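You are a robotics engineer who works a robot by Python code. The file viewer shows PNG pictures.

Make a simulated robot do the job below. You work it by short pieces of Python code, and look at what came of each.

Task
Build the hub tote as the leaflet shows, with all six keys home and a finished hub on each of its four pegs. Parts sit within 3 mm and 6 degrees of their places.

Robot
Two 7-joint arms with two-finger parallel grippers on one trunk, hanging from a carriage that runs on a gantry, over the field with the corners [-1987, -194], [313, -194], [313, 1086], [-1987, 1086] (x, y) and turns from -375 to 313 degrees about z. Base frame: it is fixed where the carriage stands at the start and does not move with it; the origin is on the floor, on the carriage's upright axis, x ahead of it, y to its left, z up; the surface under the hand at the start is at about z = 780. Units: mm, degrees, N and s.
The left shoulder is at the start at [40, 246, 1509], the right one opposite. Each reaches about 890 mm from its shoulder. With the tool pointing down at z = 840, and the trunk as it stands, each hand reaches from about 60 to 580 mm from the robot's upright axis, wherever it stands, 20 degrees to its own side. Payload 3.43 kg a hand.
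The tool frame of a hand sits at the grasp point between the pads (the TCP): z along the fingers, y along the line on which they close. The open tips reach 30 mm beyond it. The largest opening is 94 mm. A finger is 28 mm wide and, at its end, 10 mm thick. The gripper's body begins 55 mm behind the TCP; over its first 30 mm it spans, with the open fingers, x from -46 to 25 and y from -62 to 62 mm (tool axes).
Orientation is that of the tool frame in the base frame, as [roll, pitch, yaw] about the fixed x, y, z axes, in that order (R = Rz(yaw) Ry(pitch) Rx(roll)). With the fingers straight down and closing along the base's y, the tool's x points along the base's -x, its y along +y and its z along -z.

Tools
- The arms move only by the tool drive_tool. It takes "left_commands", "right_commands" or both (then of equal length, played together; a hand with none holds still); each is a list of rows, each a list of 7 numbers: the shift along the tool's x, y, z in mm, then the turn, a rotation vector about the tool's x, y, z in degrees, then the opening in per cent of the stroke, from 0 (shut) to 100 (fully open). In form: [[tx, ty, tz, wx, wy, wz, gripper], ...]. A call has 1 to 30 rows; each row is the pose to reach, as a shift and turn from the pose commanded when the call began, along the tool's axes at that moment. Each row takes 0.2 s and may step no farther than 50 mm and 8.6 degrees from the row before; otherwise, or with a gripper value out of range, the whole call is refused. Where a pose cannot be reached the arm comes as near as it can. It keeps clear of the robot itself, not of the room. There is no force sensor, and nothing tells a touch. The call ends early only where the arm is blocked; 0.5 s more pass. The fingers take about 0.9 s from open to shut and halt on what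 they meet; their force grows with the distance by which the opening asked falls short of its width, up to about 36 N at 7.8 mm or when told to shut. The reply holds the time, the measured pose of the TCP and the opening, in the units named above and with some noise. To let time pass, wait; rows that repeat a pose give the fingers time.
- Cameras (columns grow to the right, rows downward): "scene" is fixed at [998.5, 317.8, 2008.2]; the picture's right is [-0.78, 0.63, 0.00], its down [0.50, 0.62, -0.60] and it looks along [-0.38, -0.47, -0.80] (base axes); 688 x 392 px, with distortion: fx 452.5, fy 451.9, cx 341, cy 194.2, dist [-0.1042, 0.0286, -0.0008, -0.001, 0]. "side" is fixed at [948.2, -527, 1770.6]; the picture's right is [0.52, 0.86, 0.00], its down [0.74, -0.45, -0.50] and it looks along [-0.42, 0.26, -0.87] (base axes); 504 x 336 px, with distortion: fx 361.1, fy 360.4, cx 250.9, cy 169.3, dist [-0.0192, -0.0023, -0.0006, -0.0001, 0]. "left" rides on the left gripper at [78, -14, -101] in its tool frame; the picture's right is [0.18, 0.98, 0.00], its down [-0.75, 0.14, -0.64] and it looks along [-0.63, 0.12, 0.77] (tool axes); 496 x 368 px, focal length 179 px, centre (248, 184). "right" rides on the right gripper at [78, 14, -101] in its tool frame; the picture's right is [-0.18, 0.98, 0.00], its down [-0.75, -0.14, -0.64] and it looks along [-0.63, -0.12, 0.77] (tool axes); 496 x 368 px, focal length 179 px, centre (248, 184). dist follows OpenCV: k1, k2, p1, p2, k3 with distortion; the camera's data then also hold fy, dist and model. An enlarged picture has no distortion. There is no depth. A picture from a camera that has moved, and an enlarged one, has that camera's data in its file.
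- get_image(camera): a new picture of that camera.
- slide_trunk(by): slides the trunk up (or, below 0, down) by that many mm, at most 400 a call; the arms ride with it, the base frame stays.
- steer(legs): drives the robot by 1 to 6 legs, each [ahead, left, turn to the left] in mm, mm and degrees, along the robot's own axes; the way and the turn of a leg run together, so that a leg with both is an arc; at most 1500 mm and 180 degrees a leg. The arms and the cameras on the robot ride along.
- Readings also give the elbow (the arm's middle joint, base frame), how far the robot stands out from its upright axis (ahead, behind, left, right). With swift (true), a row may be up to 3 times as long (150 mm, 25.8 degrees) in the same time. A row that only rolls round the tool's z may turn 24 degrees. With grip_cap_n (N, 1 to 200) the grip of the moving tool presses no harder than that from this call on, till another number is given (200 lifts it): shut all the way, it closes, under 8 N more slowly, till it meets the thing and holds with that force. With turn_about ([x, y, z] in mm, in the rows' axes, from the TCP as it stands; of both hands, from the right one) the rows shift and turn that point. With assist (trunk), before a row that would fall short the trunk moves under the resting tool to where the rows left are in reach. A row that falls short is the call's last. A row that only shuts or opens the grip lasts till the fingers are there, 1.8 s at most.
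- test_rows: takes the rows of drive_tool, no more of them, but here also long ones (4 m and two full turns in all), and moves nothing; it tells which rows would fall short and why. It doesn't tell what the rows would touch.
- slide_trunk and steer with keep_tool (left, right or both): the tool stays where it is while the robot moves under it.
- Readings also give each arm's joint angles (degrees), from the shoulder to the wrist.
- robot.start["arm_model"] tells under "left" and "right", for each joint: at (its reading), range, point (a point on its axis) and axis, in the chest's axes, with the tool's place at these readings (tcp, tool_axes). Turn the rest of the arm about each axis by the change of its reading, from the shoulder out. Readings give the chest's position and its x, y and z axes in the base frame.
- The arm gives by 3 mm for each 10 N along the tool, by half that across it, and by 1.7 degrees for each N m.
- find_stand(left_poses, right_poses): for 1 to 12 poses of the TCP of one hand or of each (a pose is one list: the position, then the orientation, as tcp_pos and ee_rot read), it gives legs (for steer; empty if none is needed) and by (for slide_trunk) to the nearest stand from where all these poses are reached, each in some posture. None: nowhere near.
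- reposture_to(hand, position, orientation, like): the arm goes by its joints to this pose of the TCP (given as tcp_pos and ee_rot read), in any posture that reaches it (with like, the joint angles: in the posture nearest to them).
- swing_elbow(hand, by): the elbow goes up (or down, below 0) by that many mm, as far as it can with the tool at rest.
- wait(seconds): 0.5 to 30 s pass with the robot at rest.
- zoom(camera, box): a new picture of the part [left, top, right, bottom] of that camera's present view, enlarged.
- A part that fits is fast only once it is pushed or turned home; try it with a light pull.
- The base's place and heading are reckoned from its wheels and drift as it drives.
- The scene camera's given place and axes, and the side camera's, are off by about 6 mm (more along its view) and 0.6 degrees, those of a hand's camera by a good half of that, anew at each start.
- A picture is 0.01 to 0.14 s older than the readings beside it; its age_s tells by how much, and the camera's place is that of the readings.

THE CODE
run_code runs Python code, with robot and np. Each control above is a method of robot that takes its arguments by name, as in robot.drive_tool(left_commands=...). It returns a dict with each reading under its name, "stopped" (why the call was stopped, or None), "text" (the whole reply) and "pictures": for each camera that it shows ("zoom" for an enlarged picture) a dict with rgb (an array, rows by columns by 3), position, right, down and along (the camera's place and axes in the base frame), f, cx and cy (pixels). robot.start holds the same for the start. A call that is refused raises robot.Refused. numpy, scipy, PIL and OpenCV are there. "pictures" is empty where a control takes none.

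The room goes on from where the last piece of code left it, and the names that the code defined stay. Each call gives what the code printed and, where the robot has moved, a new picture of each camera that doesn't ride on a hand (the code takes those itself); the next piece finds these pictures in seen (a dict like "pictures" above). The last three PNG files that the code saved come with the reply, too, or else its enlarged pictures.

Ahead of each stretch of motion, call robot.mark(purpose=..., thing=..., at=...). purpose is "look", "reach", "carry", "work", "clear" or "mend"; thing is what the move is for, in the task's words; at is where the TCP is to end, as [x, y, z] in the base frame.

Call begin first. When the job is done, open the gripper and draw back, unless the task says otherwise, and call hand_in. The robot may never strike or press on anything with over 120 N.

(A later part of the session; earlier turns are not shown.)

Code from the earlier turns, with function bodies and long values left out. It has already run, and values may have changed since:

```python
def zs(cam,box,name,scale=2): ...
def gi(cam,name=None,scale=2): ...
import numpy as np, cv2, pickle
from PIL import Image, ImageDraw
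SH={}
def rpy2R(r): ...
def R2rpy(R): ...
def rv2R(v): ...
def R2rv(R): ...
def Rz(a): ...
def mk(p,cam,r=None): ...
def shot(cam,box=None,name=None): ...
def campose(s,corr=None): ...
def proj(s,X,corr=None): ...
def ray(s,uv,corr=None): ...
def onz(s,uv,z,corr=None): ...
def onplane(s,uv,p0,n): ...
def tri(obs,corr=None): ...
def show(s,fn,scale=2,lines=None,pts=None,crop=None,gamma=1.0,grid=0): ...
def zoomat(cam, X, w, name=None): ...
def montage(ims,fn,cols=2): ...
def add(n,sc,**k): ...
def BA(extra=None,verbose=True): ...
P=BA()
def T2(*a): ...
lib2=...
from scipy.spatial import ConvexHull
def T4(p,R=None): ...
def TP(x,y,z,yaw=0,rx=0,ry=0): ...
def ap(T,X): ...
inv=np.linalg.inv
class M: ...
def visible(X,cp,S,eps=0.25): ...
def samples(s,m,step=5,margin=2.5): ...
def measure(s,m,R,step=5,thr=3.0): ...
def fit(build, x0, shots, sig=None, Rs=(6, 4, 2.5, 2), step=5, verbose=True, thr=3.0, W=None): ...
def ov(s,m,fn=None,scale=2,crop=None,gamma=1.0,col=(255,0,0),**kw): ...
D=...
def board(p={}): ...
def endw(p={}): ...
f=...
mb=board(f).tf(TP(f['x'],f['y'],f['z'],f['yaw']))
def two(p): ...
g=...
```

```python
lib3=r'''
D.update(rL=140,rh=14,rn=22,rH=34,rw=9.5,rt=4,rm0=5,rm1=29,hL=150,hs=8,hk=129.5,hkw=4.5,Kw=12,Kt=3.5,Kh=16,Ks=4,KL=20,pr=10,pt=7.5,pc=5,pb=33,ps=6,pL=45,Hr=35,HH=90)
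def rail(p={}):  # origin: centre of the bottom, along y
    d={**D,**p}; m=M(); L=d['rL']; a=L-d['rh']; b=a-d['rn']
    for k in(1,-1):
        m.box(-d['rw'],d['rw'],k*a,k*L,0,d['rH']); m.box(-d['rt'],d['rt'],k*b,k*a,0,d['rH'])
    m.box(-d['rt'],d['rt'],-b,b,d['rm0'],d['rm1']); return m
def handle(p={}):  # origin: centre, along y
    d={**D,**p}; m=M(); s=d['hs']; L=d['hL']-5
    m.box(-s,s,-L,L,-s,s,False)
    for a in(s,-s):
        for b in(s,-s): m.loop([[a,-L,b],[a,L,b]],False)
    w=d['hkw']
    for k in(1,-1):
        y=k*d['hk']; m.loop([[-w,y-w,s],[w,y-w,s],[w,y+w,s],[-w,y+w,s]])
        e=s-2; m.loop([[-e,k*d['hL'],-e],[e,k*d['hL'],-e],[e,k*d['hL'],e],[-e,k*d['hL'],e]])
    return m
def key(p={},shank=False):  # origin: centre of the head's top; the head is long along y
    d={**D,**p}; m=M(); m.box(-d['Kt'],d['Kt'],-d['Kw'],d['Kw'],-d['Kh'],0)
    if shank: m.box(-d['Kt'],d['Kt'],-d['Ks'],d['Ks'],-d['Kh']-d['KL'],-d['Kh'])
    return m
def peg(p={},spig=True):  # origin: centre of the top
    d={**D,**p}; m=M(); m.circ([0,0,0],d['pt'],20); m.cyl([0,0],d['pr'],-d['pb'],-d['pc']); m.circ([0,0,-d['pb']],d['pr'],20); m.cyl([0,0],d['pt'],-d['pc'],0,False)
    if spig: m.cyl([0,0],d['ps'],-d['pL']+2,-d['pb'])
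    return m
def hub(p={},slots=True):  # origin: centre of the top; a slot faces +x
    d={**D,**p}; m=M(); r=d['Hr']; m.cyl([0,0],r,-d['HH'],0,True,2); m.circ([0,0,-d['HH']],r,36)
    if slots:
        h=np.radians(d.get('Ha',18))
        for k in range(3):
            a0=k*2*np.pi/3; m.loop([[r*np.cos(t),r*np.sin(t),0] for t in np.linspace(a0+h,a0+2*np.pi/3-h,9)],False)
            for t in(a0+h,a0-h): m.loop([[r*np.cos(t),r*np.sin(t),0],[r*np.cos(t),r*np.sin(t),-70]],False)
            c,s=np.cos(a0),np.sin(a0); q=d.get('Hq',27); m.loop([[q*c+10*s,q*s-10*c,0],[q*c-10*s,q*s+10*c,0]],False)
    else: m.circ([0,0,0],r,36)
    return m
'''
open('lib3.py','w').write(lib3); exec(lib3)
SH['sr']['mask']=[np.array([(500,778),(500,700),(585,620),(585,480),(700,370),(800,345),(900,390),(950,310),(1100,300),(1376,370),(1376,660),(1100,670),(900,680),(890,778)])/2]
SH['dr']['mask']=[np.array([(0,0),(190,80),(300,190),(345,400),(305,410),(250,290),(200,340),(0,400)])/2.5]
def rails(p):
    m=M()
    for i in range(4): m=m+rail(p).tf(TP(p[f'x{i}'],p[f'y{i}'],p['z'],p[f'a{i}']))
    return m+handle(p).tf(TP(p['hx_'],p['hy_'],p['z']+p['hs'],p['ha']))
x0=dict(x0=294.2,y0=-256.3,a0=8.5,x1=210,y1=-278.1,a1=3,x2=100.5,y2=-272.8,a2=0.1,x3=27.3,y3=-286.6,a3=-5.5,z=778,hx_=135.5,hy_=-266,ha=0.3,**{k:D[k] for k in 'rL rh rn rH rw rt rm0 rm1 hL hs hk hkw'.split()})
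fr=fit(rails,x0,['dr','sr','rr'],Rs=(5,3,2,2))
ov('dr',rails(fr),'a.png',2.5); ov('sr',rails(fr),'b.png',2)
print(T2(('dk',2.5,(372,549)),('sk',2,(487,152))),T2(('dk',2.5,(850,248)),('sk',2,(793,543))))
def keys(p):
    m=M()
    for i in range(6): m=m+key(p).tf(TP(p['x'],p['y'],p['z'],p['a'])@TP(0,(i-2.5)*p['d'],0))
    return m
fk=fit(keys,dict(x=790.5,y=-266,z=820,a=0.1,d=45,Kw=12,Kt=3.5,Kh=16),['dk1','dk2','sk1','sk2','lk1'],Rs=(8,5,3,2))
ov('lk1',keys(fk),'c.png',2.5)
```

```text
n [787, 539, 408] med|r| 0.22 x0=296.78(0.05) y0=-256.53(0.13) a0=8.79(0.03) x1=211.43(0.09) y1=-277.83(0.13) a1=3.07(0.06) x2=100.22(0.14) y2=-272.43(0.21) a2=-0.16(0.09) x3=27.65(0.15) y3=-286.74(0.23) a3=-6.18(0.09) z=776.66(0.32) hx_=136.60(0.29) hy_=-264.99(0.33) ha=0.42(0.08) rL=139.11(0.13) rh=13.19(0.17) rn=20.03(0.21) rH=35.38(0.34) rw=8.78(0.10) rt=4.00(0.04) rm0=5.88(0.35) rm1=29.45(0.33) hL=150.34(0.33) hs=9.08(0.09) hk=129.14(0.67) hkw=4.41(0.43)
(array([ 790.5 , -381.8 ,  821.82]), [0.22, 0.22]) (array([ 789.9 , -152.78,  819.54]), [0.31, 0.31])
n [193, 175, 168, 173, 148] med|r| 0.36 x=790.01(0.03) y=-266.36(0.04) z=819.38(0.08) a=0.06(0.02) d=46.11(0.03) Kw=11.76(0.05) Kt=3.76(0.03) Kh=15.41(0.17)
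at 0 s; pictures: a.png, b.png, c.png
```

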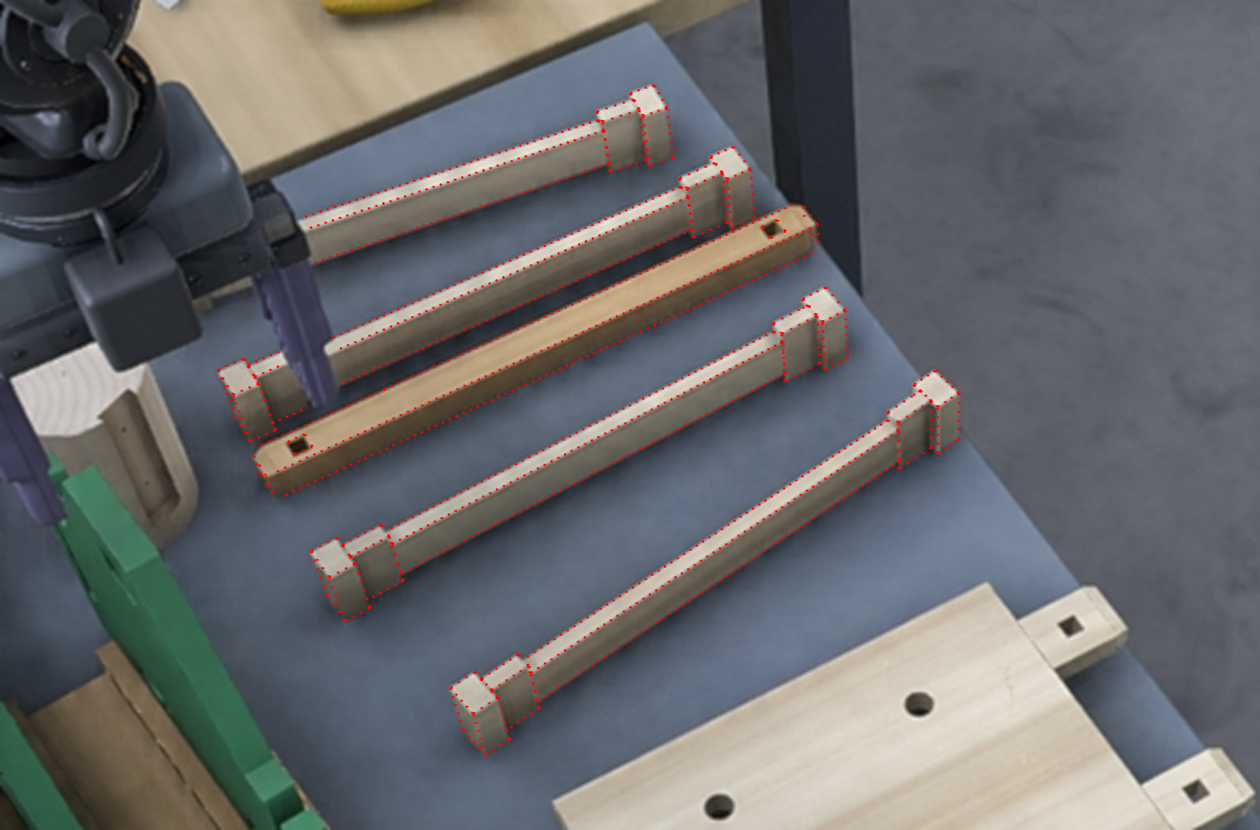

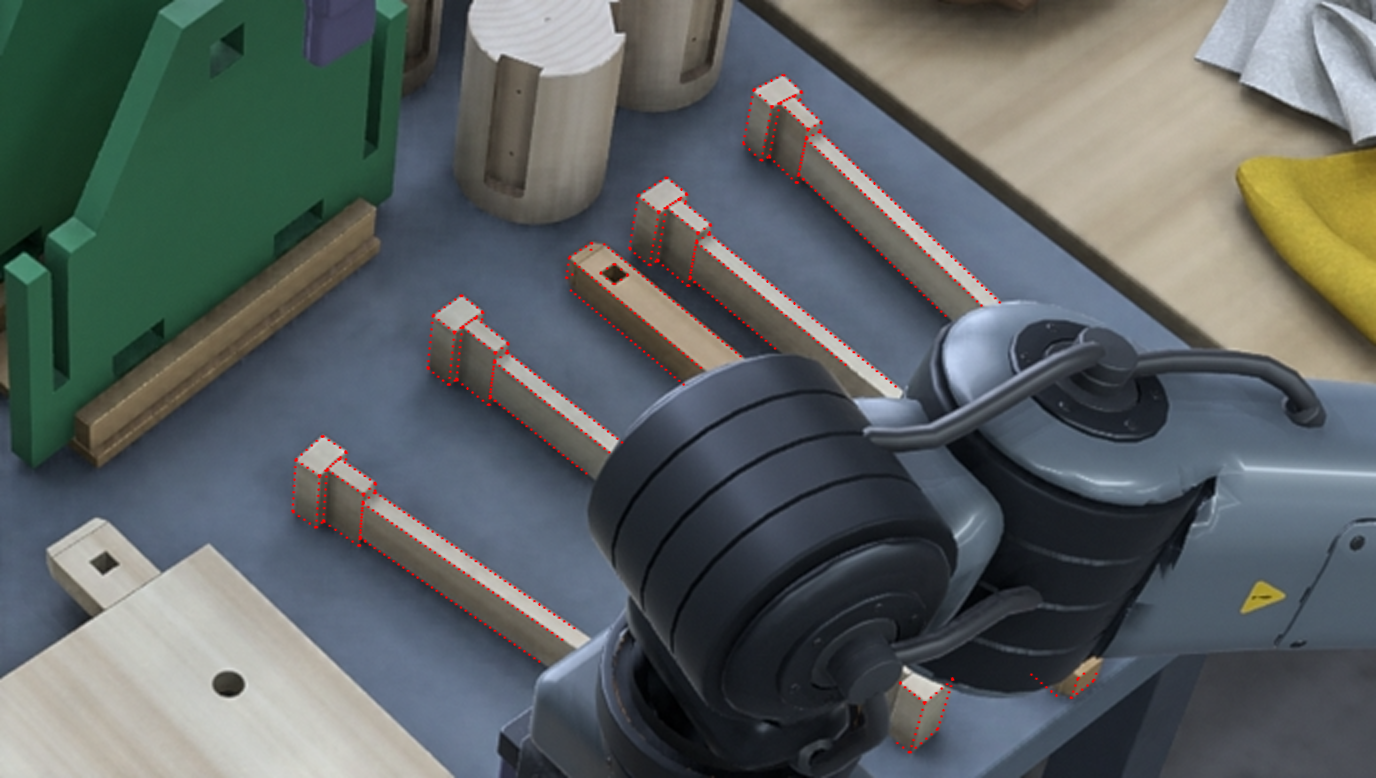

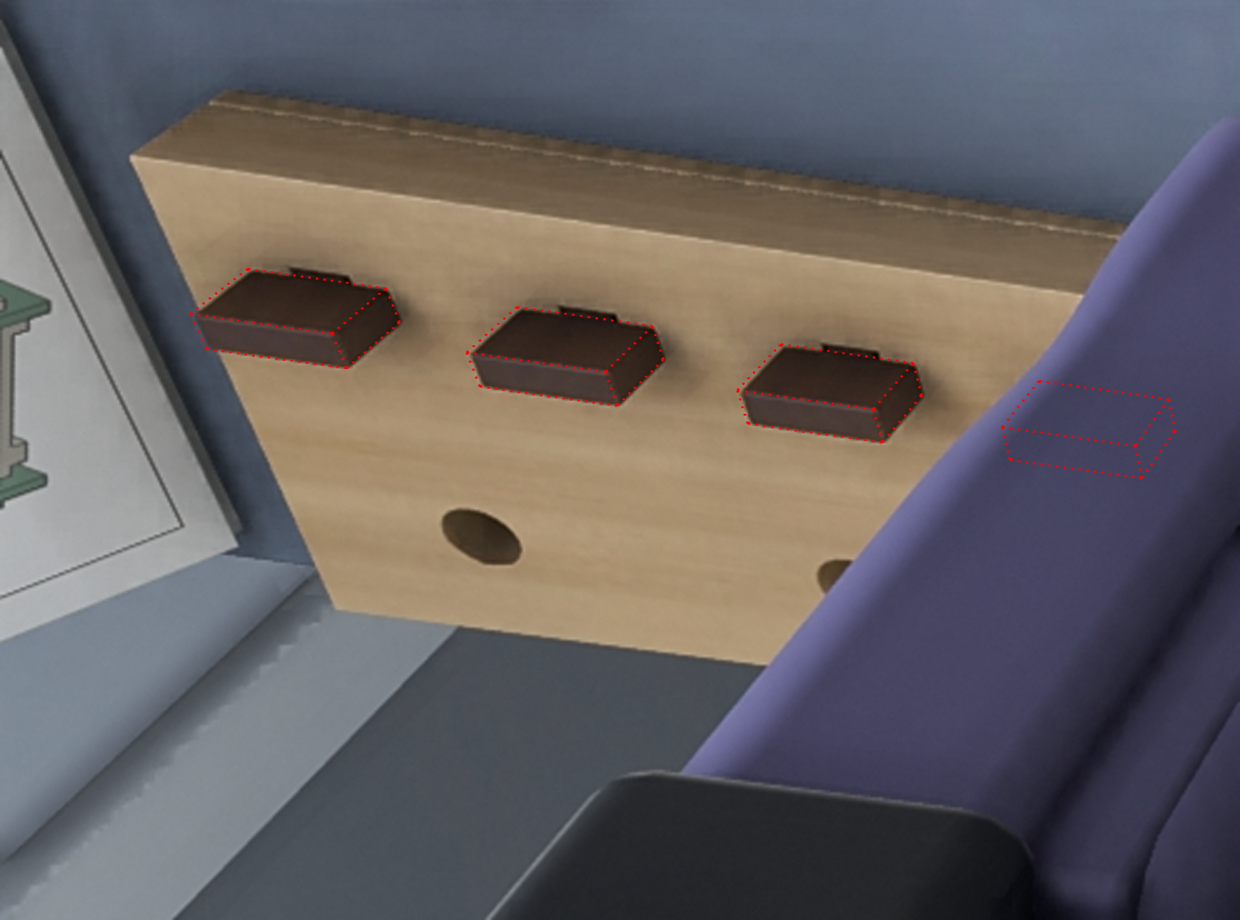

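```python
D.update(rL=139,rh=13,rn=20,rH=36,rw=9,rt=4,rm0=6,rm1=30,hL=150,hs=9,Kt=4)
zoomat('side',[680,-300,810],84,'dp1'); zoomat('side',[720,-180,810],84,'dp2'); zoomat('scene',[680,-300,810],115,'sp1')
def pegs(p):
    m=M()
    for i in range(4): m=m+peg(p).tf(TP(p[f'x{i}'],p[f'y{i}'],p['z']))
    return m
x0={'z':823.2}; 
for i in range(4): x0[f'x{i}'],x0[f'y{i}']=P[f'p{i+1}'][:2]
x0.update({k:D[k] for k in 'pr pt pb ps'.split()})
fp=fit(pegs,x0,['dp1','dp2','sp1','sk2','lp1'],Rs=(6,4,3,2))
a=ov('lp1',pegs(fp),None,2.5)
def hubs(p):
    m=M()
    for i in range(4): m=m+hub(p).tf(TP(p[f'x{i}'],p[f'y{i}'],p['z'],p[f'a{i}']))
    return m
def ang(n,uv,c,sc=2): X=onz(SH[n],np.array(uv)/sc,870); return np.degrees(np.arctan2(X[1]-c[1],X[0]-c[0]))
H=[onz(SH['sh'],(360,199),870),onz(SH['sh'],(449,118.5),870),onz(SH['sh'],(333.5,27.5),870),onz(SH['dh'],(487/2.5,471/2.5),870)]
A=[ang('sh',(681,460),H[0]),ang('sh',(962,295),H[1]),ang('sh',(590,92),H[2]),ang('sh',(535,283),H[3])]
print(H,A)
SH['sh']['mask']=[np.array([(100,0),(490,0),(505,220),(490,350),(520,380),(500,660),(0,778),(0,200)])/2]
SH['dh']['mask']=[np.array([(555,0),(900,0),(1000,380),(790,350),(750,320),(665,360),(720,450),(800,540),(700,520),(565,290)])/2.5,np.array([(0,0),(170,0),(550,830),(0,830)])/2.5]
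x0={'z':870,'Hr':35,'HH':92,'Ha':18,'Hq':27}
for i in range(4): x0[f'x{i}'],x0[f'y{i}']=H[i][:2]; x0[f'a{i}']=A[i]
fh=fit(hubs,x0,['sh','dh'],Rs=(5,3,2))
b=ov('sh',hubs(fh),'b.png',2)
Image.fromarray(a).save('a.png')
s1=zoomat('scene',[290,-460,1150],115,'sg'); s2=zoomat('side',[290,-460,1150],110,'dg'); s3=zoomat('side',[520,-5,1200],110,'dg2'); s4=zoomat('scene',[520,-5,1200],150,'sg2')
montage([show(n,None,1.3,gamma=.6) for n in['sg','dg','sg2','dg2']],'c.png')
```

```text
n [112, 75, 123, 78, 154] med|r| 0.25 z=824.47(0.09) x0=704.20(0.07) y0=-367.57(0.08) x1=664.03(0.06) y1=-323.45(0.08) x2=681.94(0.06) y2=-223.26(0.06) x3=748.96(0.10) y3=-131.11(0.11) pr=11.01(0.04) pt=8.12(0.04) pb=34.48(0.16) ps=6.00(20.00)
[array([ 108.94, -478.26,  870.  ]), array([  16.47, -495.61,  870.  ]), array([  14.38, -604.33,  870.  ]), array([ 118.29, -582.66,  870.  ])] [np.float64(23.76676390673001), np.float64(84.61712386772894), np.float64(-4.3838841324811115), np.float64(88.95587717769568)]
n [484, 222] med|r| 0.16 z=870.01(0.19) Hr=35.06(0.05) HH=94.16(0.27) Ha=16.42(0.13) Hq=28.54(0.13) x0=109.36(0.17) y0=-477.73(0.15) a0=24.19(0.24) x1=17.10(0.20) y1=-494.87(0.16) a1=84.08(0.34) x2=14.90(0.21) y2=-603.44(0.17) a2=-3.47(0.35) x3=118.59(0.19) y3=-583.11(0.17) a3=89.71(0.42)
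at 0 s; pictures: b.png, a.png, c.png
```

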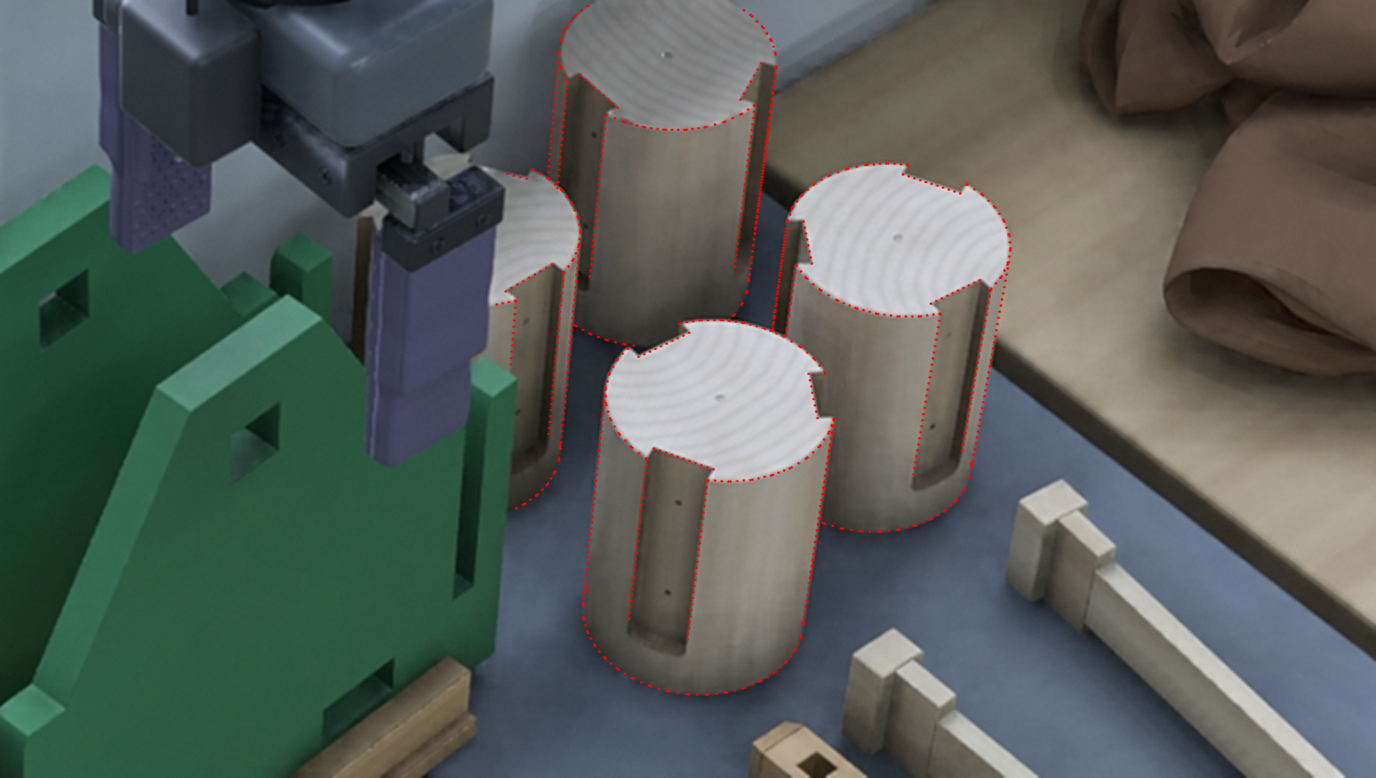

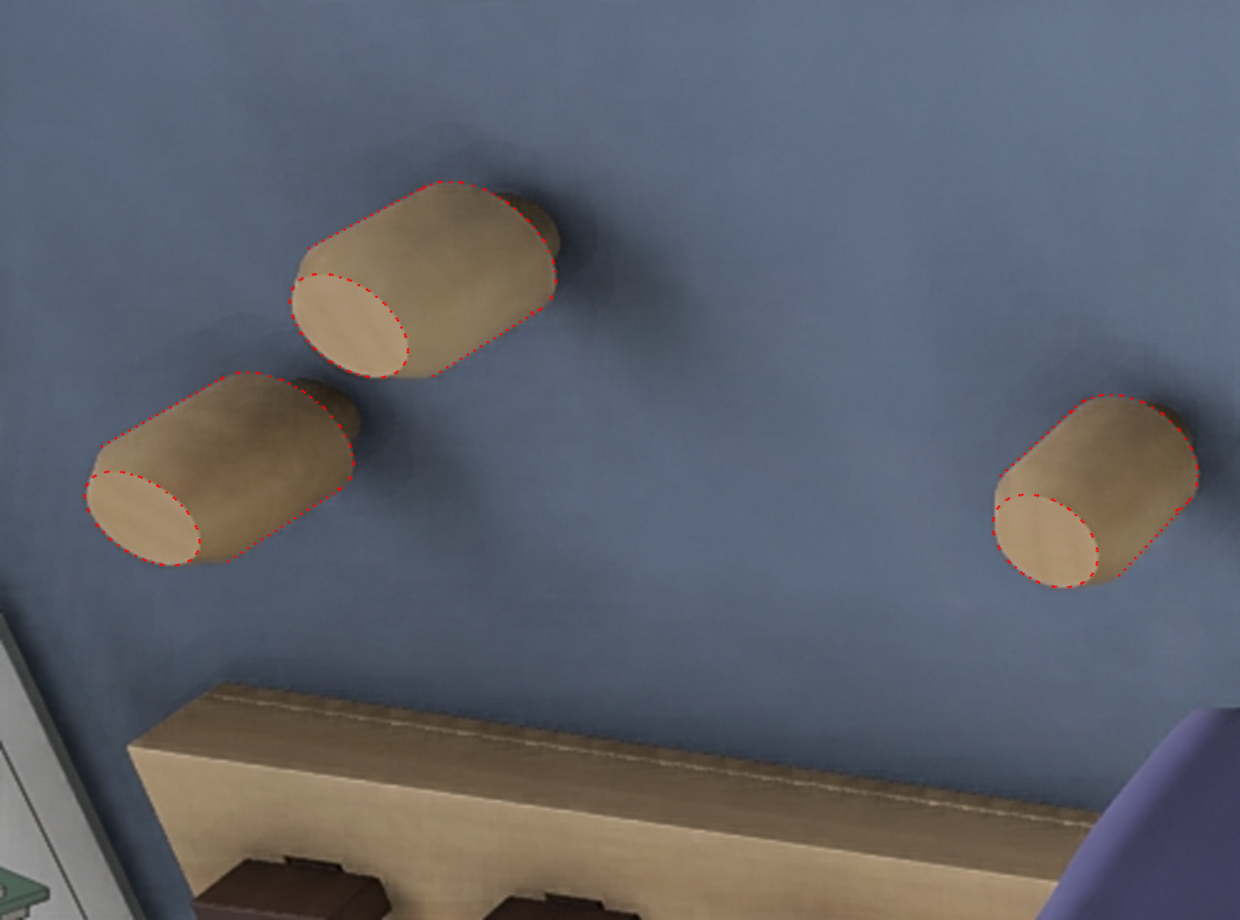

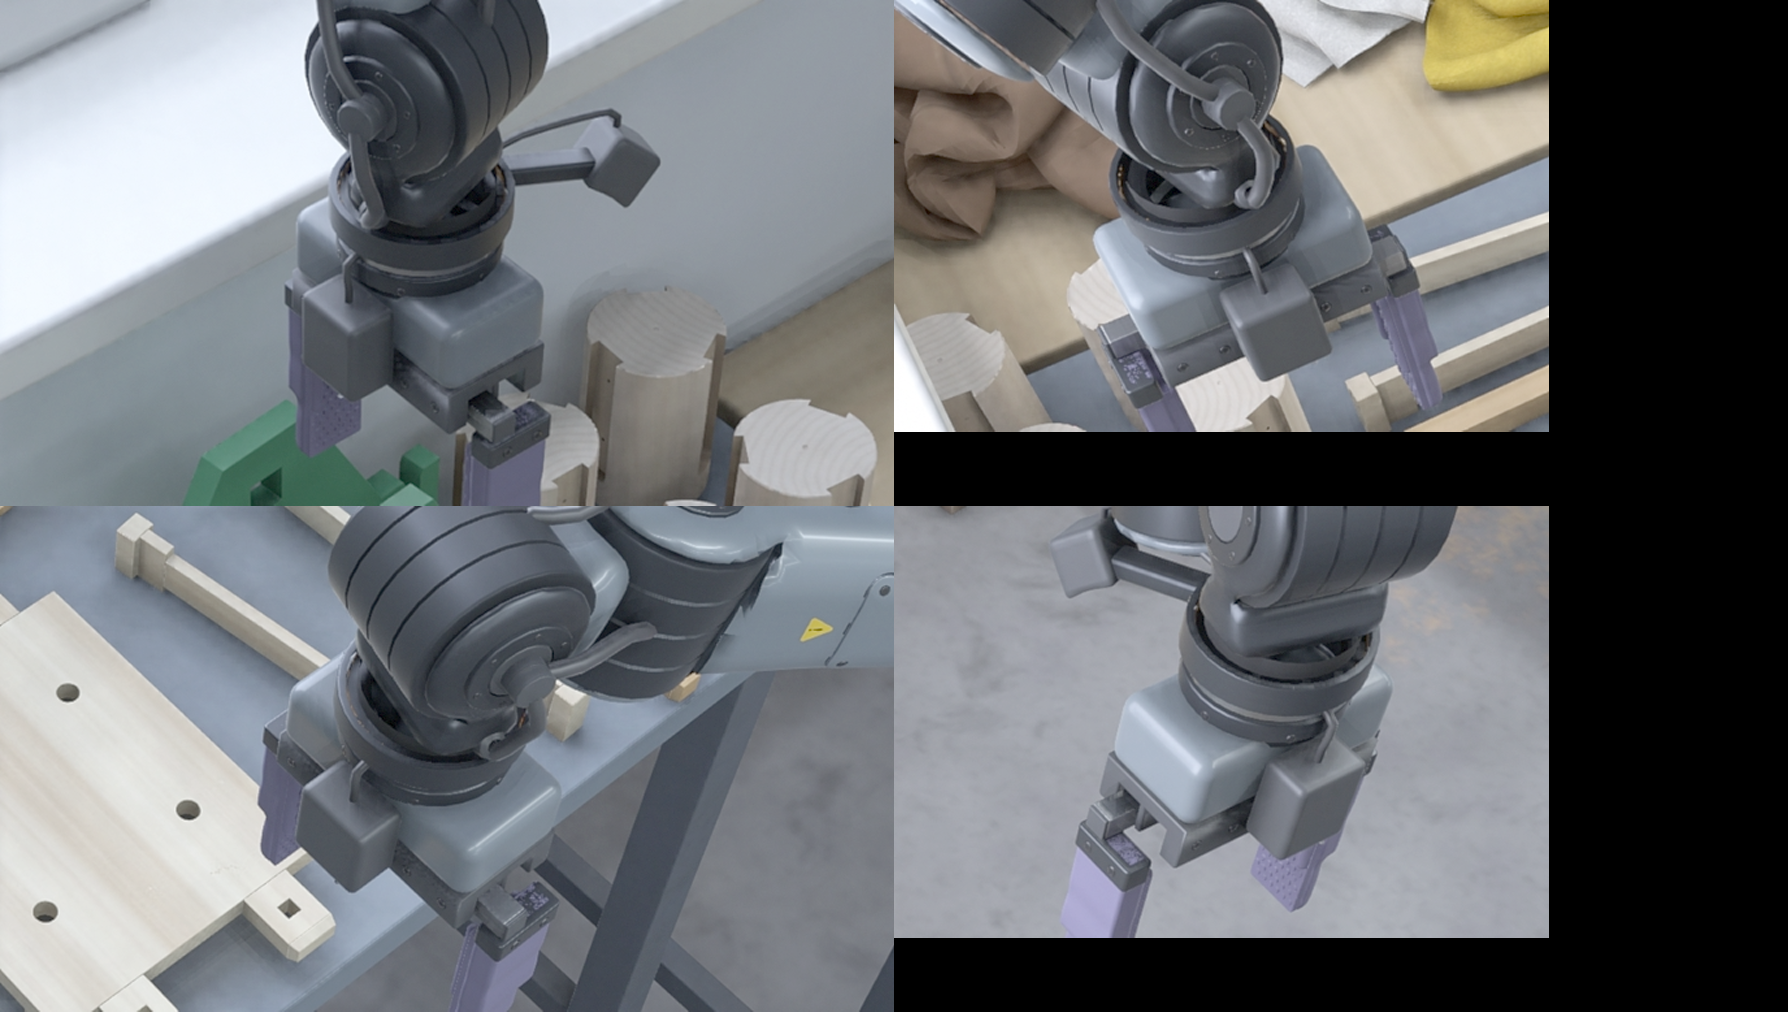

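```python
D.update(pr=11,pt=8.1,pb=34.5,pL=47,HH=93,Ha=16.4,Hq=28.5)
def tcpT(r,h): return T4(r[h+'_tcp_pos'],rpy2R(r[h+'_ee_rot']))
T0={h:tcpT(robot.start,h) for h in('left','right')}
G=dict(fx0=-14,fx1=14,tx0=-11,tx1=11,ft=10,fz=30,fs=5,rx=20,ry=47,rz0=-55,rz1=-72,bx=25,by=48,bz1=-105,sx=-46,sy=15,sz0=-62,sz1=-98)
def grip(w=94,p={}):
    d={**G,**p}; m=M()
    for k in(1,-1):
        m.box(d['tx0'],d['tx1'],k*w/2,k*(w/2+d['ft']-2),d['fs'],d['fz']); m.box(d['fx0'],d['fx1'],k*w/2,k*(w/2+d['ft']+2),-55,d['fs'])
    m.box(-d['rx'],d['rx'],-d['ry'],d['ry'],d['rz1'],d['rz0']); m.box(-d['bx'],d['bx'],-d['by'],d['by'],d['bz1'],d['rz1']); m.box(d['sx'],-d['rx'],-d['sy'],d['sy'],d['sz1'],d['sz0'])
    m.cyl([0,0],37,-135,d['bz1']); m.circ([0,0,-135],37)
    return m
zoomat('side',ap(T0['left'],[0,0,-40]),84,'g1'); zoomat('scene',ap(T0['left'],[0,0,-40]),130,'g2'); zoomat('side',ap(T0['right'],[0,0,-40]),90,'g3'); zoomat('scene',ap(T0['right'],[0,0,-40]),115,'g4')
montage([ov('g1',grip().tf(T0['left']),None,1.8,gamma=.6),ov('g3',grip().tf(T0['right']),None,1.8,gamma=.6)],'a.png')
montage([ov('g2',grip().tf(T0['left']),None,2,gamma=.6,crop=(150,0,600,389)),ov('g4',grip().tf(T0['right']),None,2,gamma=.6,crop=(150,0,600,389))],'b.png')
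shot('left',[90,100,390,300],'lf'); ov('lf',grip().tf(T0['left']),'c.png',2.5,gamma=.6)
```

```text
at 0 s; pictures: a.png, b.png, c.png
```

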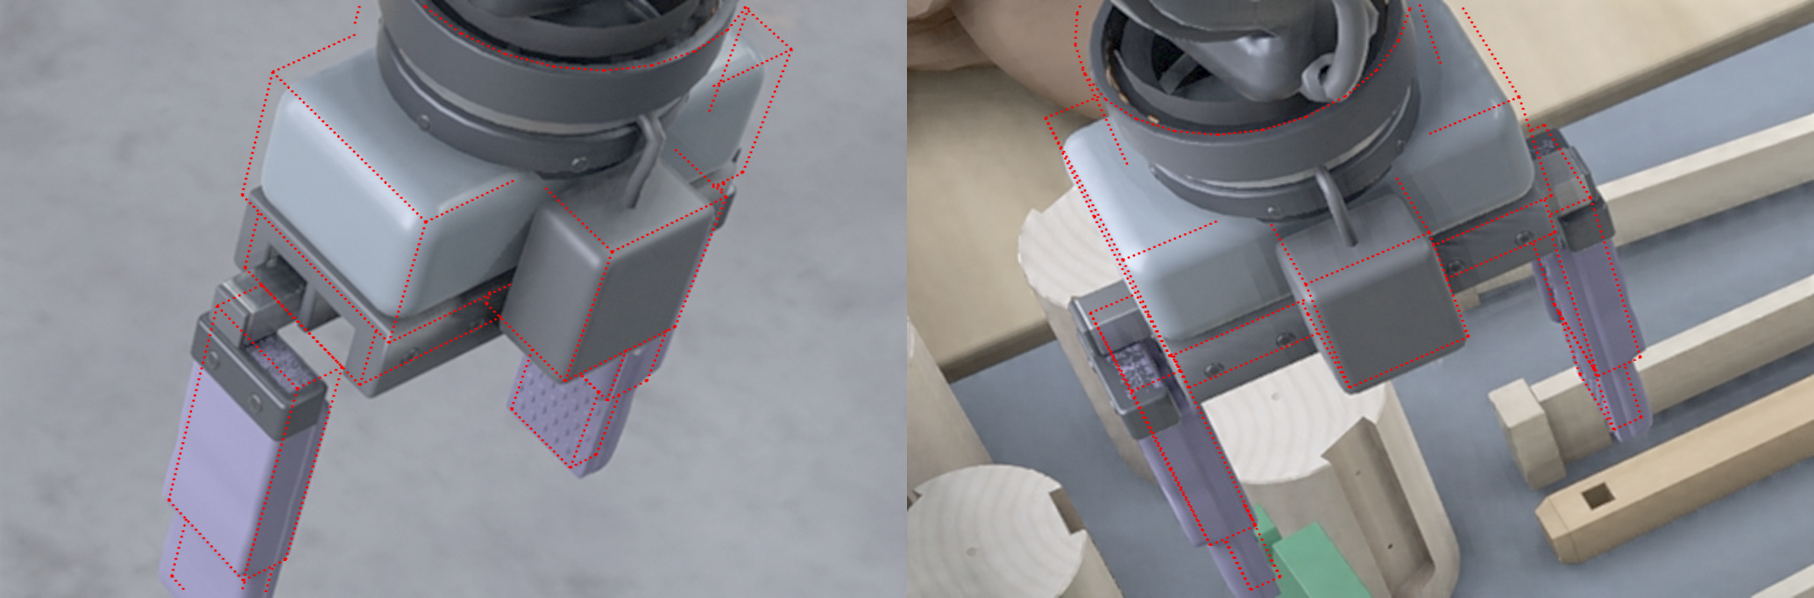

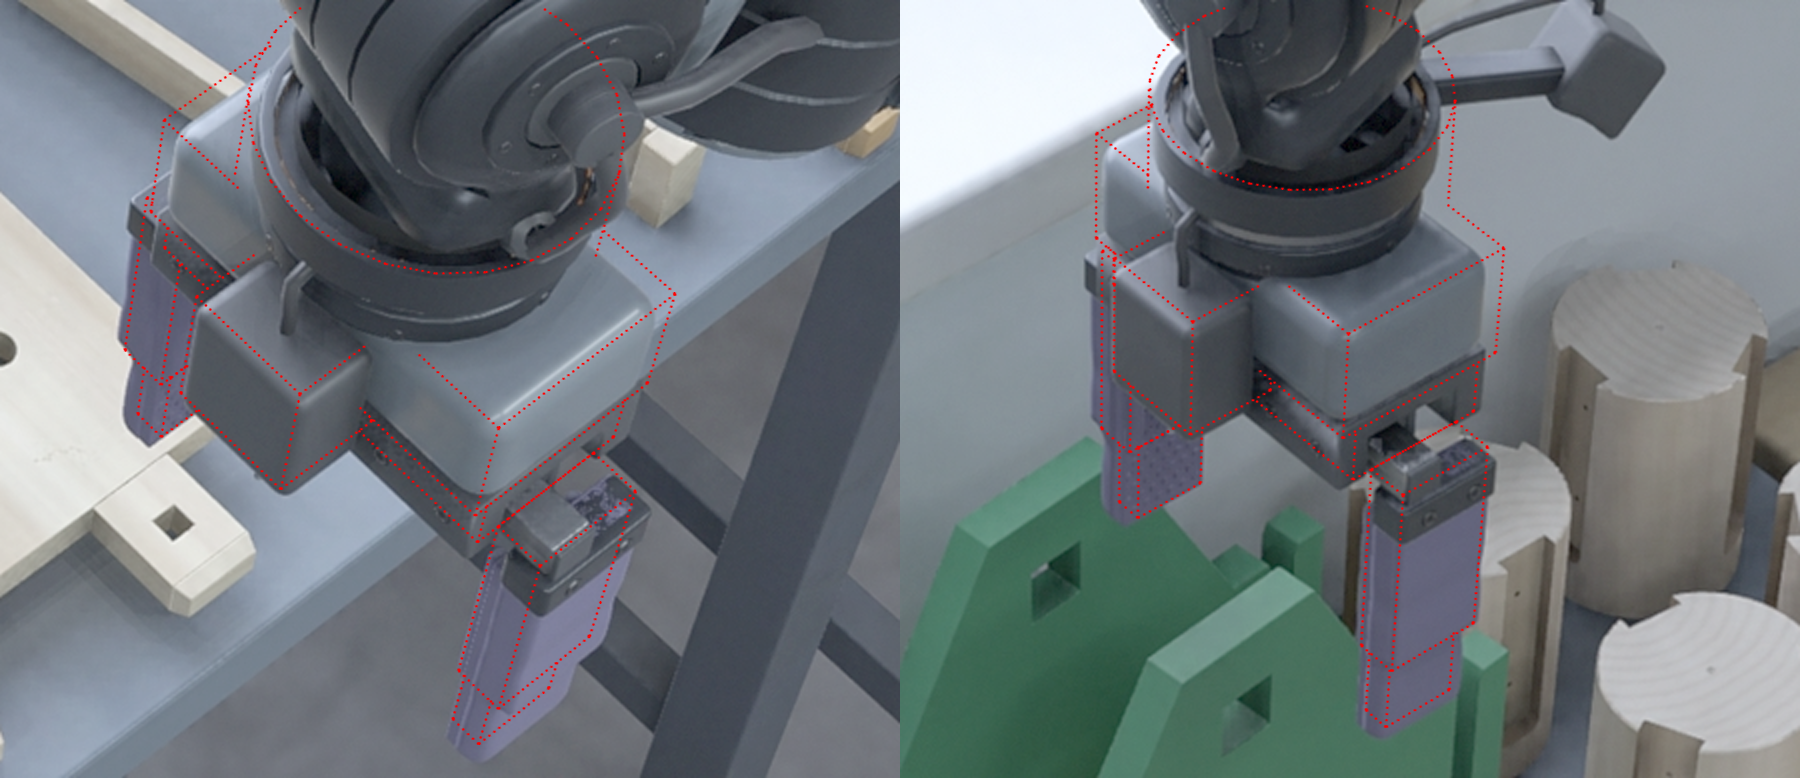

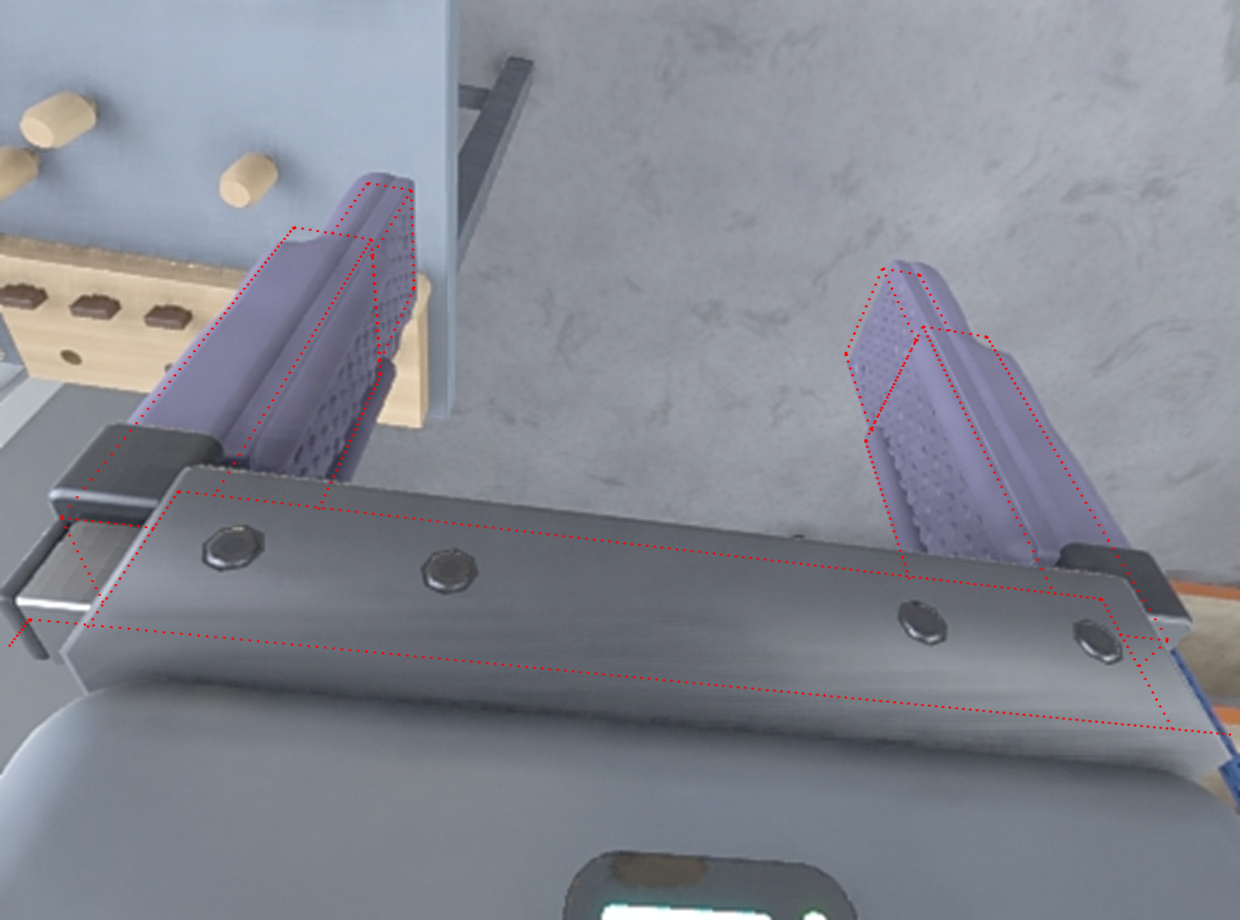

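```python
lib4=r'''
AM=robot.start['arm_model']
def fk(h,q,pts=False):
    a=AM[h]; T=np.eye(4); Ps=[];Ax=[]
    for i in range(7):
        p=np.array(a['point'][i]); ax=np.array(a['axis'][i]); ax=ax/np.linalg.norm(ax)
        Ps.append(ap(T,p)); Ax.append(T[:3,:3]@ax)
        R=cv2.Rodrigues(ax*np.radians(q[i]-a['at'][i]))[0]; T=T@T4(p-R@p,R)
    Tt=T@T4(a['tcp'],np.array(a['tool_axes']).T)
    return (Tt,np.array(Ps),np.array(Ax)) if pts else Tt
RG=np.array(AM['left']['range']); MID=RG.mean(1); HALF=(RG[:,1]-RG[:,0])/2
def ik(h,T,q0,n=60,ns=0.0):
    q=np.array(q0,float)
    for it in range(n):
        Tt,Ps,Ax=fk(h,q,True); e=np.r_[T[:3,3]-Tt[:3,3],200*np.radians(R2rv(T[:3,:3]@Tt[:3,:3].T))]
        J=np.r_[np.cross(Ax,Tt[:3,3]-Ps).T,200*Ax.T]
        u=(q-MID)/HALF; W=np.diag(1/(1+20*u**12)); Jp=W@J.T@np.linalg.inv(J@W@J.T+25*np.eye(6))
        dq=np.degrees(Jp@e)
        if ns and it<n-8: dq+=(np.eye(7)-np.linalg.pinv(J)@J)@(-ns*u**5*30)
        q=np.clip(q+dq*min(1,15/max(np.abs(dq).max(),1e-9)),RG[:,0],RG[:,1])
        if not ns and np.linalg.norm(e)<0.05: break
    return q,np.linalg.norm(e)
def tool(p,xa,tilt=0):
    # tool pointing down; its x (camera side) at heading xa; tilt>0 leans the wrist towards the camera side
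    R0=np.array([[1,0,0],[0,-1,0],[0,0,-1.]]); return T4(p,Rz(xa)@rv2R([0,tilt,0])@R0)
def best(h,T,C,q0=None):
    Tl=inv(C)@T; out=[]
    for s in ([q0] if q0 is not None else [])+[[20,30,0,80,0,-60,0],[10,70,-10,100,-60,-30,100],[10,70,-10,100,-60,-30,-100],[30,20,-60,90,30,-80,0],[10,50,50,90,-40,-60,0]]:
        s=np.array(s,float); q,e=ik(h,Tl,s,50,0.5)
        out.append((e>1,-np.min(np.minimum(q-RG[:,0],RG[:,1]-q)),q,e))
    out.sort(key=lambda o:o[:2]); return out[0][2],out[0][3]
'''
open('lib4.py','w').write(lib4); exec(lib4)
print(tool([0,0,0],180)[:3,:3], tool([0,0,0],0,23)[:3,:3])
for h in('left','right'): print(fk(h,AM[h]['at'])[:3,3], fk(h,[0]*7,True)[1], fk(h,[0]*7,True)[2],fk(h,[0]*7))
r=robot.test_rows(left_commands=[[110,-140,250,0,0,0,50],[110,-140,250,0,0,90,50]]); print(r['text'])
```

```text
[[-1.  0.  0.]
 [ 0.  1.  0.]
 [ 0.  0. -1.]] [[ 0.92  0.   -0.39]
 [ 0.   -1.    0.  ]
 [-0.39  0.   -0.92]]
[ 534.6   -4.8 -383.1] [[  40.    173.2     0.  ]
 [  40.    246.2     0.  ]
 [  39.98  246.2  -101.66]
 [  71.28  246.21 -338.81]
 [  40.05  246.24 -621.82]
 [  39.98  246.27 -700.01]
 [  39.97  246.27 -755.01]] [[ 0. -1.  0.]
 [ 1.  0. -0.]
 [ 0. -0.  1.]
 [-0. -1. -0.]
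 [ 1. -0. -0.]
 [ 0. -1. -0.]
 [ 0. -0.  1.]] [[  -1.     -0.     -0.     39.96]
 [  -0.      1.      0.    246.29]
 [   0.      0.     -1.   -890.01]
 [   0.      0.      0.      1.  ]]
[ 301.6 -460.5 -450.4] [[  40.   -173.2     0.  ]
 [  40.   -246.2     0.  ]
 [  39.99 -246.25 -101.6 ]
 [  71.24 -246.16 -338.77]
 [  39.91 -246.16 -621.78]
 [  39.88 -246.23 -699.95]
 [  39.95 -246.18 -754.95]] [[ 0. -1.  0.]
 [-1.  0.  0.]
 [-0.  0. -1.]
 [-0. -1. -0.]
 [-1.  0.  0.]
 [-0. -1.  0.]
 [ 0. -0. -1.]] [[  -1.      0.      0.     40.02]
 [   0.      1.     -0.   -246.16]
 [  -0.     -0.     -1.   -889.95]
 [   0.      0.      0.      1.  ]]
left hand would fall short: row 1, 2 (row 1: the arm would meet the robot's body; short by 255.0 mm and 0.0 degrees; the last pose is in reach with the trunk moved by -100.0 mm; with assist the robot looks for a place from which the rows are in reach)
at 0 s; pictures: scene, side
```

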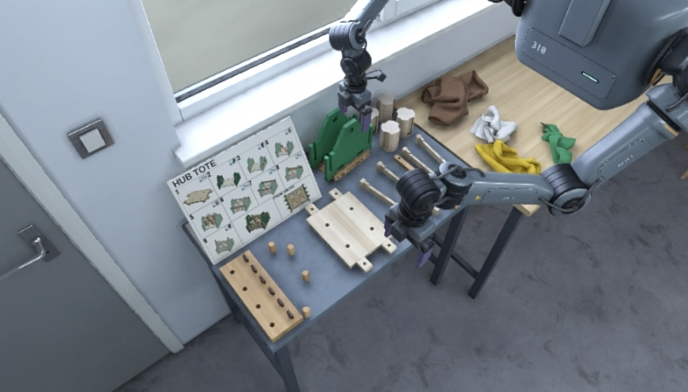

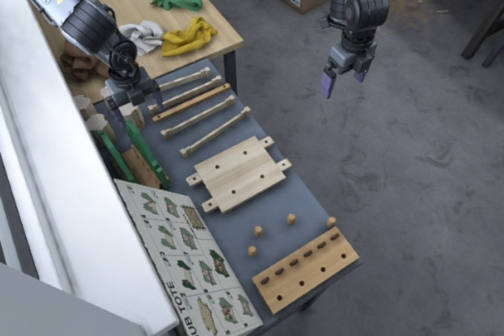

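```python
W1=TP(g['x1'],g['y1'],g['z'],g['a1']); W2=TP(g['x2'],g['y2'],g['z'],g['a2'])
def rack(p):
    m=M(); 
    for yc in(0,-76.3):
        for k in(1,-1): m.box(p['u0'],p['u1'],yc+k*p['g'],yc+k*(p['g']+p['w']),0,p['h'])
    m.box(p['u0']-0.5,p['u1']+0.5,-76.3-p['e'],p['e'],-p['b'],0)
    return m.tf(W1)+(endw().tf(W1)+endw().tf(W2)).occ()
zoomat('side',[300,-530,790],84,'dra'); zoomat('right',[230,-520,790],83,'rra'); zoomat('right',[360,-490,790],83,'rrb')
for nm,uv in dict(a=(784,487),b=(804,502),c=(1205,167),d=(1226,181)).items(): print(nm,ap(inv(W1),onz(SH['se2'],np.array(uv)/2,800)))
fq=fit(rack,dict(u0=-90,u1=90,g=8,w=10,h=16,e=22,b=6),['se2','dra','rra','rrb'],Rs=(8,5,3,2))
montage([ov('dra',rack(fq),None,1.8,gamma=.5),ov('rra',rack(fq),None,1.8,gamma=.6)],'a.png'); ov('se2',rack(fq),'b.png',2,gamma=.7)
for uv in [(170,0),(318,285),(420,520),(555,830)]: print(onz(SH['dh'],np.array(uv)/2.5,1052))
for uv in [(350,0),(640,600)]: print(onz(SH['ds'],np.array(uv)/2.5,1052))
for uv in [(0,345),(330,650)]: print(onz(SH['rs'],np.array(uv)/2.5,1051),onplane(SH['rs'],np.array(uv)/2.5,[0,-595,0],[0,1,0]))
for uv in [(0,520),(280,725)]: print(onplane(SH['rs'],np.array(uv)/2.5,[0,-595,0],[0,1,0]))
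```

```text
a [89.59  8.11 15.46]
b [89.43 16.28 15.46]
c [-91.06   7.9   15.46]
d [-91.34  16.41  15.46]
n [342, 575, 436, 297] med|r| 0.41 u0=-89.34(0.06) u1=90.36(0.09) g=8.28(0.03) w=9.49(0.04) h=17.96(0.12) e=22.25(0.04) b=6.88(0.19)
[  15.13 -598.63 1052.  ]
[ 177.65 -594.47 1052.  ]
[ 292.81 -597.05 1052.  ]
[ 427.57 -599.95 1052.  ]
[ 650.26 -594.55 1052.  ]
[ 792.57 -593.51 1052.  ]
[ 240.93 -594.51 1051.  ] [ 240.97 -595.   1050.66]
[ 349.93 -595.15 1051.  ] [ 349.8  -595.   1051.11]
[ 267.26 -595.   1076.72]
[ 349.45 -595.   1078.12]
at 0 s; pictures: a.png, b.png
```

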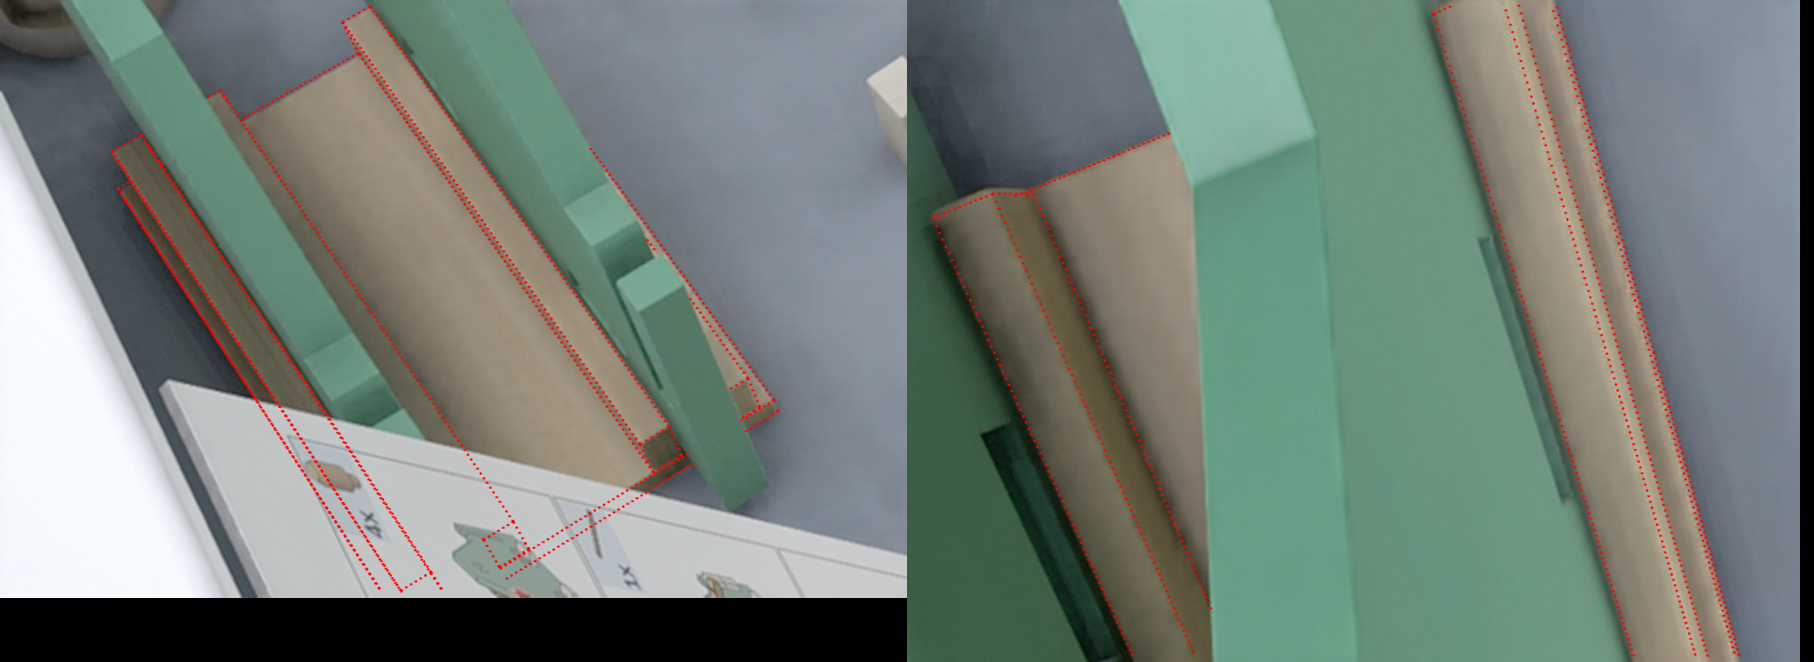

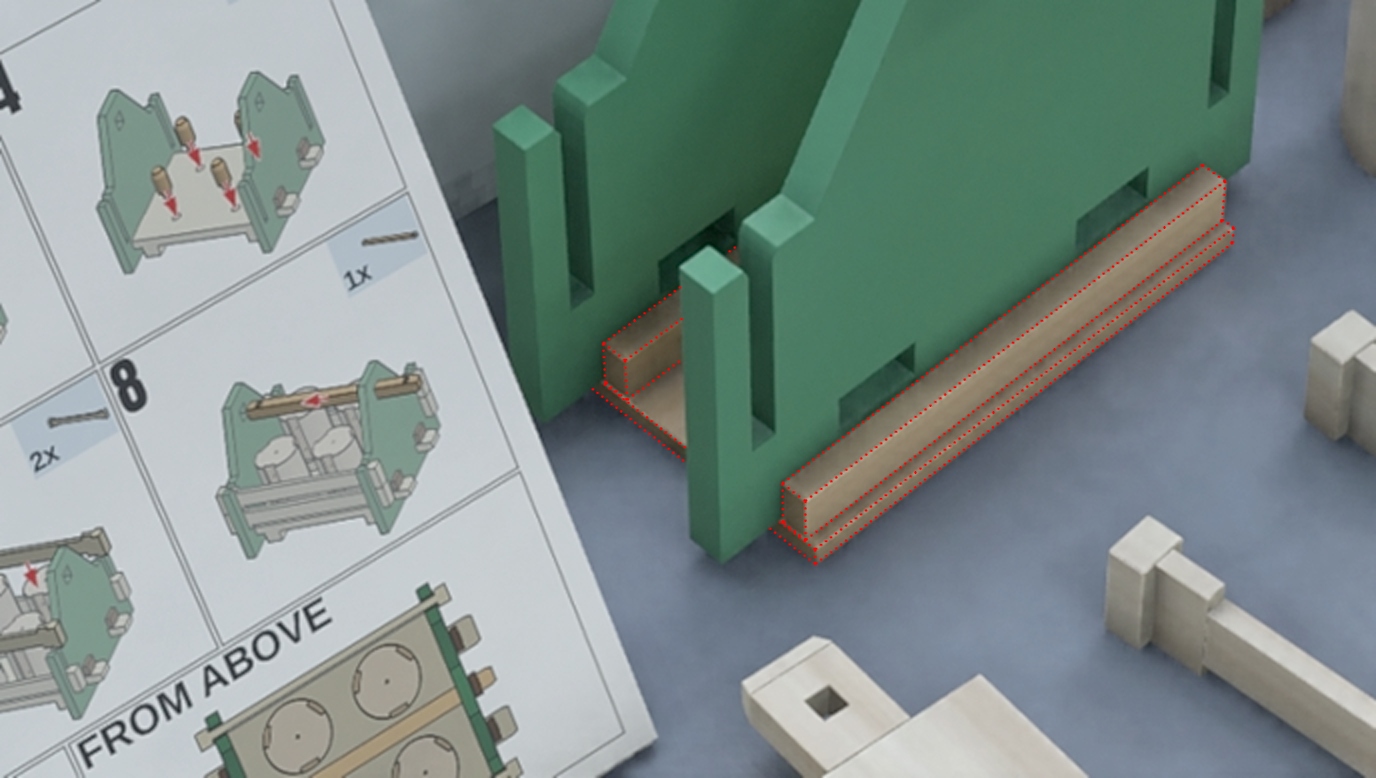

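```python
cx,cy=475,-245
LP=dict(ten0=tool([423,-140,830],90),ten1=tool([622,-195,830],0),w2=tool([297,-552,936],96),w2p=tool([635,cy,930],0),w2q=tool([635,cy,930],180),
 k1=tool([812,-381,835],0,23),k6=tool([812,-151,835],0,23),kp=tool([625,cy-50,840],0,23),kp2=tool([625,cy+50,840],0,23),kq=tool([325,cy-50,840],180,23),kq2=tool([325,cy+50,840],180,23),
 k1q=tool([768,-381,835],180,23),k6q=tool([768,-151,835],180,23),kh=tool([625,cy,1020],0,23),khq=tool([325,cy,1020],180,23),pg=tool([749,-131,825],90),pg2=tool([425,cy-50,850],90))
RP=dict(w1=tool([289,-495,936],96),w1p=tool([330,cy,930],180),w1q=tool([330,cy,930],0),h3=tool([15,-600,860],56.5,25),h4=tool([118,-580,860],90,25),h1=tool([109,-478,860],84),
 hp=tool([525,cy-50,890],180),hp2=tool([515,cy+50,890],180,25),hq=tool([435,cy-50,890],0,25),hup=tool([425,cy,1080],90),r3=tool([27,-287,815],84),rp=tool([cx,cy+96,862],0),rp2=tool([cx,cy-96,862],180),rp3=tool([cx,cy+96,862],180),ha=tool([137,-128,810],90),hb=tool([50,cy,965],180))
def evalstand(x,y,hd,z,verbose=False):
    C=TP(x,y,z,hd); worst=[]
    for h,PP in(('left',LP),('right',RP)):
        for n,T in PP.items():
            q,e=best(h,T,C); mg=np.minimum(q-RG[:,0],RG[:,1]-q); mg[3]=min(q[3]-20,144-q[3])
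            worst.append((-e if e>1 else mg.min(),n,int(mg.argmin())+1))
            if verbose: print(h,n,q,round(e,1),ap(C,fk(h,q,True)[1][3]))
    worst.sort(); return [(round(a),b,c) for a,b,c in worst[:5]]
import time; t=time.time()
for y in(-40,40,100):
    for z in(1400,1300):
        print(y,z,evalstand(313,y,-90,z))
print(time.time()-t)
```

```text
-40 1400 [(-1, 'hq', 6), (2, 'khq', 2), (3, 'kq2', 6), (3, 'hup', 2), (5, 'hb', 4)]
-40 1300 [(-172, 'kh', 4), (-72, 'hq', 6), (-67, 'hb', 4), (-26, 'w2p', 4), (-24, 'w2q', 4)]
40 1400 [(0, 'hp', 2), (4, 'hq', 2), (5, 'rp2', 2), (5, 'kq2', 6), (7, 'khq', 2)]
40 1300 [(-48, 'hq', 6), (0, 'hp', 2), (3, 'hb', 4), (4, 'rp2', 2), (5, 'kq2', 2)]
100 1400 [(-44, 'hp', 2), (-23, 'w2', 4), (-4, 'hq', 2), (1, 'rp2', 2), (4, 'h3', 4)]
100 1300 [(-44, 'hp', 2), (-24, 'hq', 6), (0, 'rp2', 2), (5, 'kq', 5), (5, 'w2', 2)]
16.495456218719482
at 0 s; pictures: none, as the robot has not moved
```

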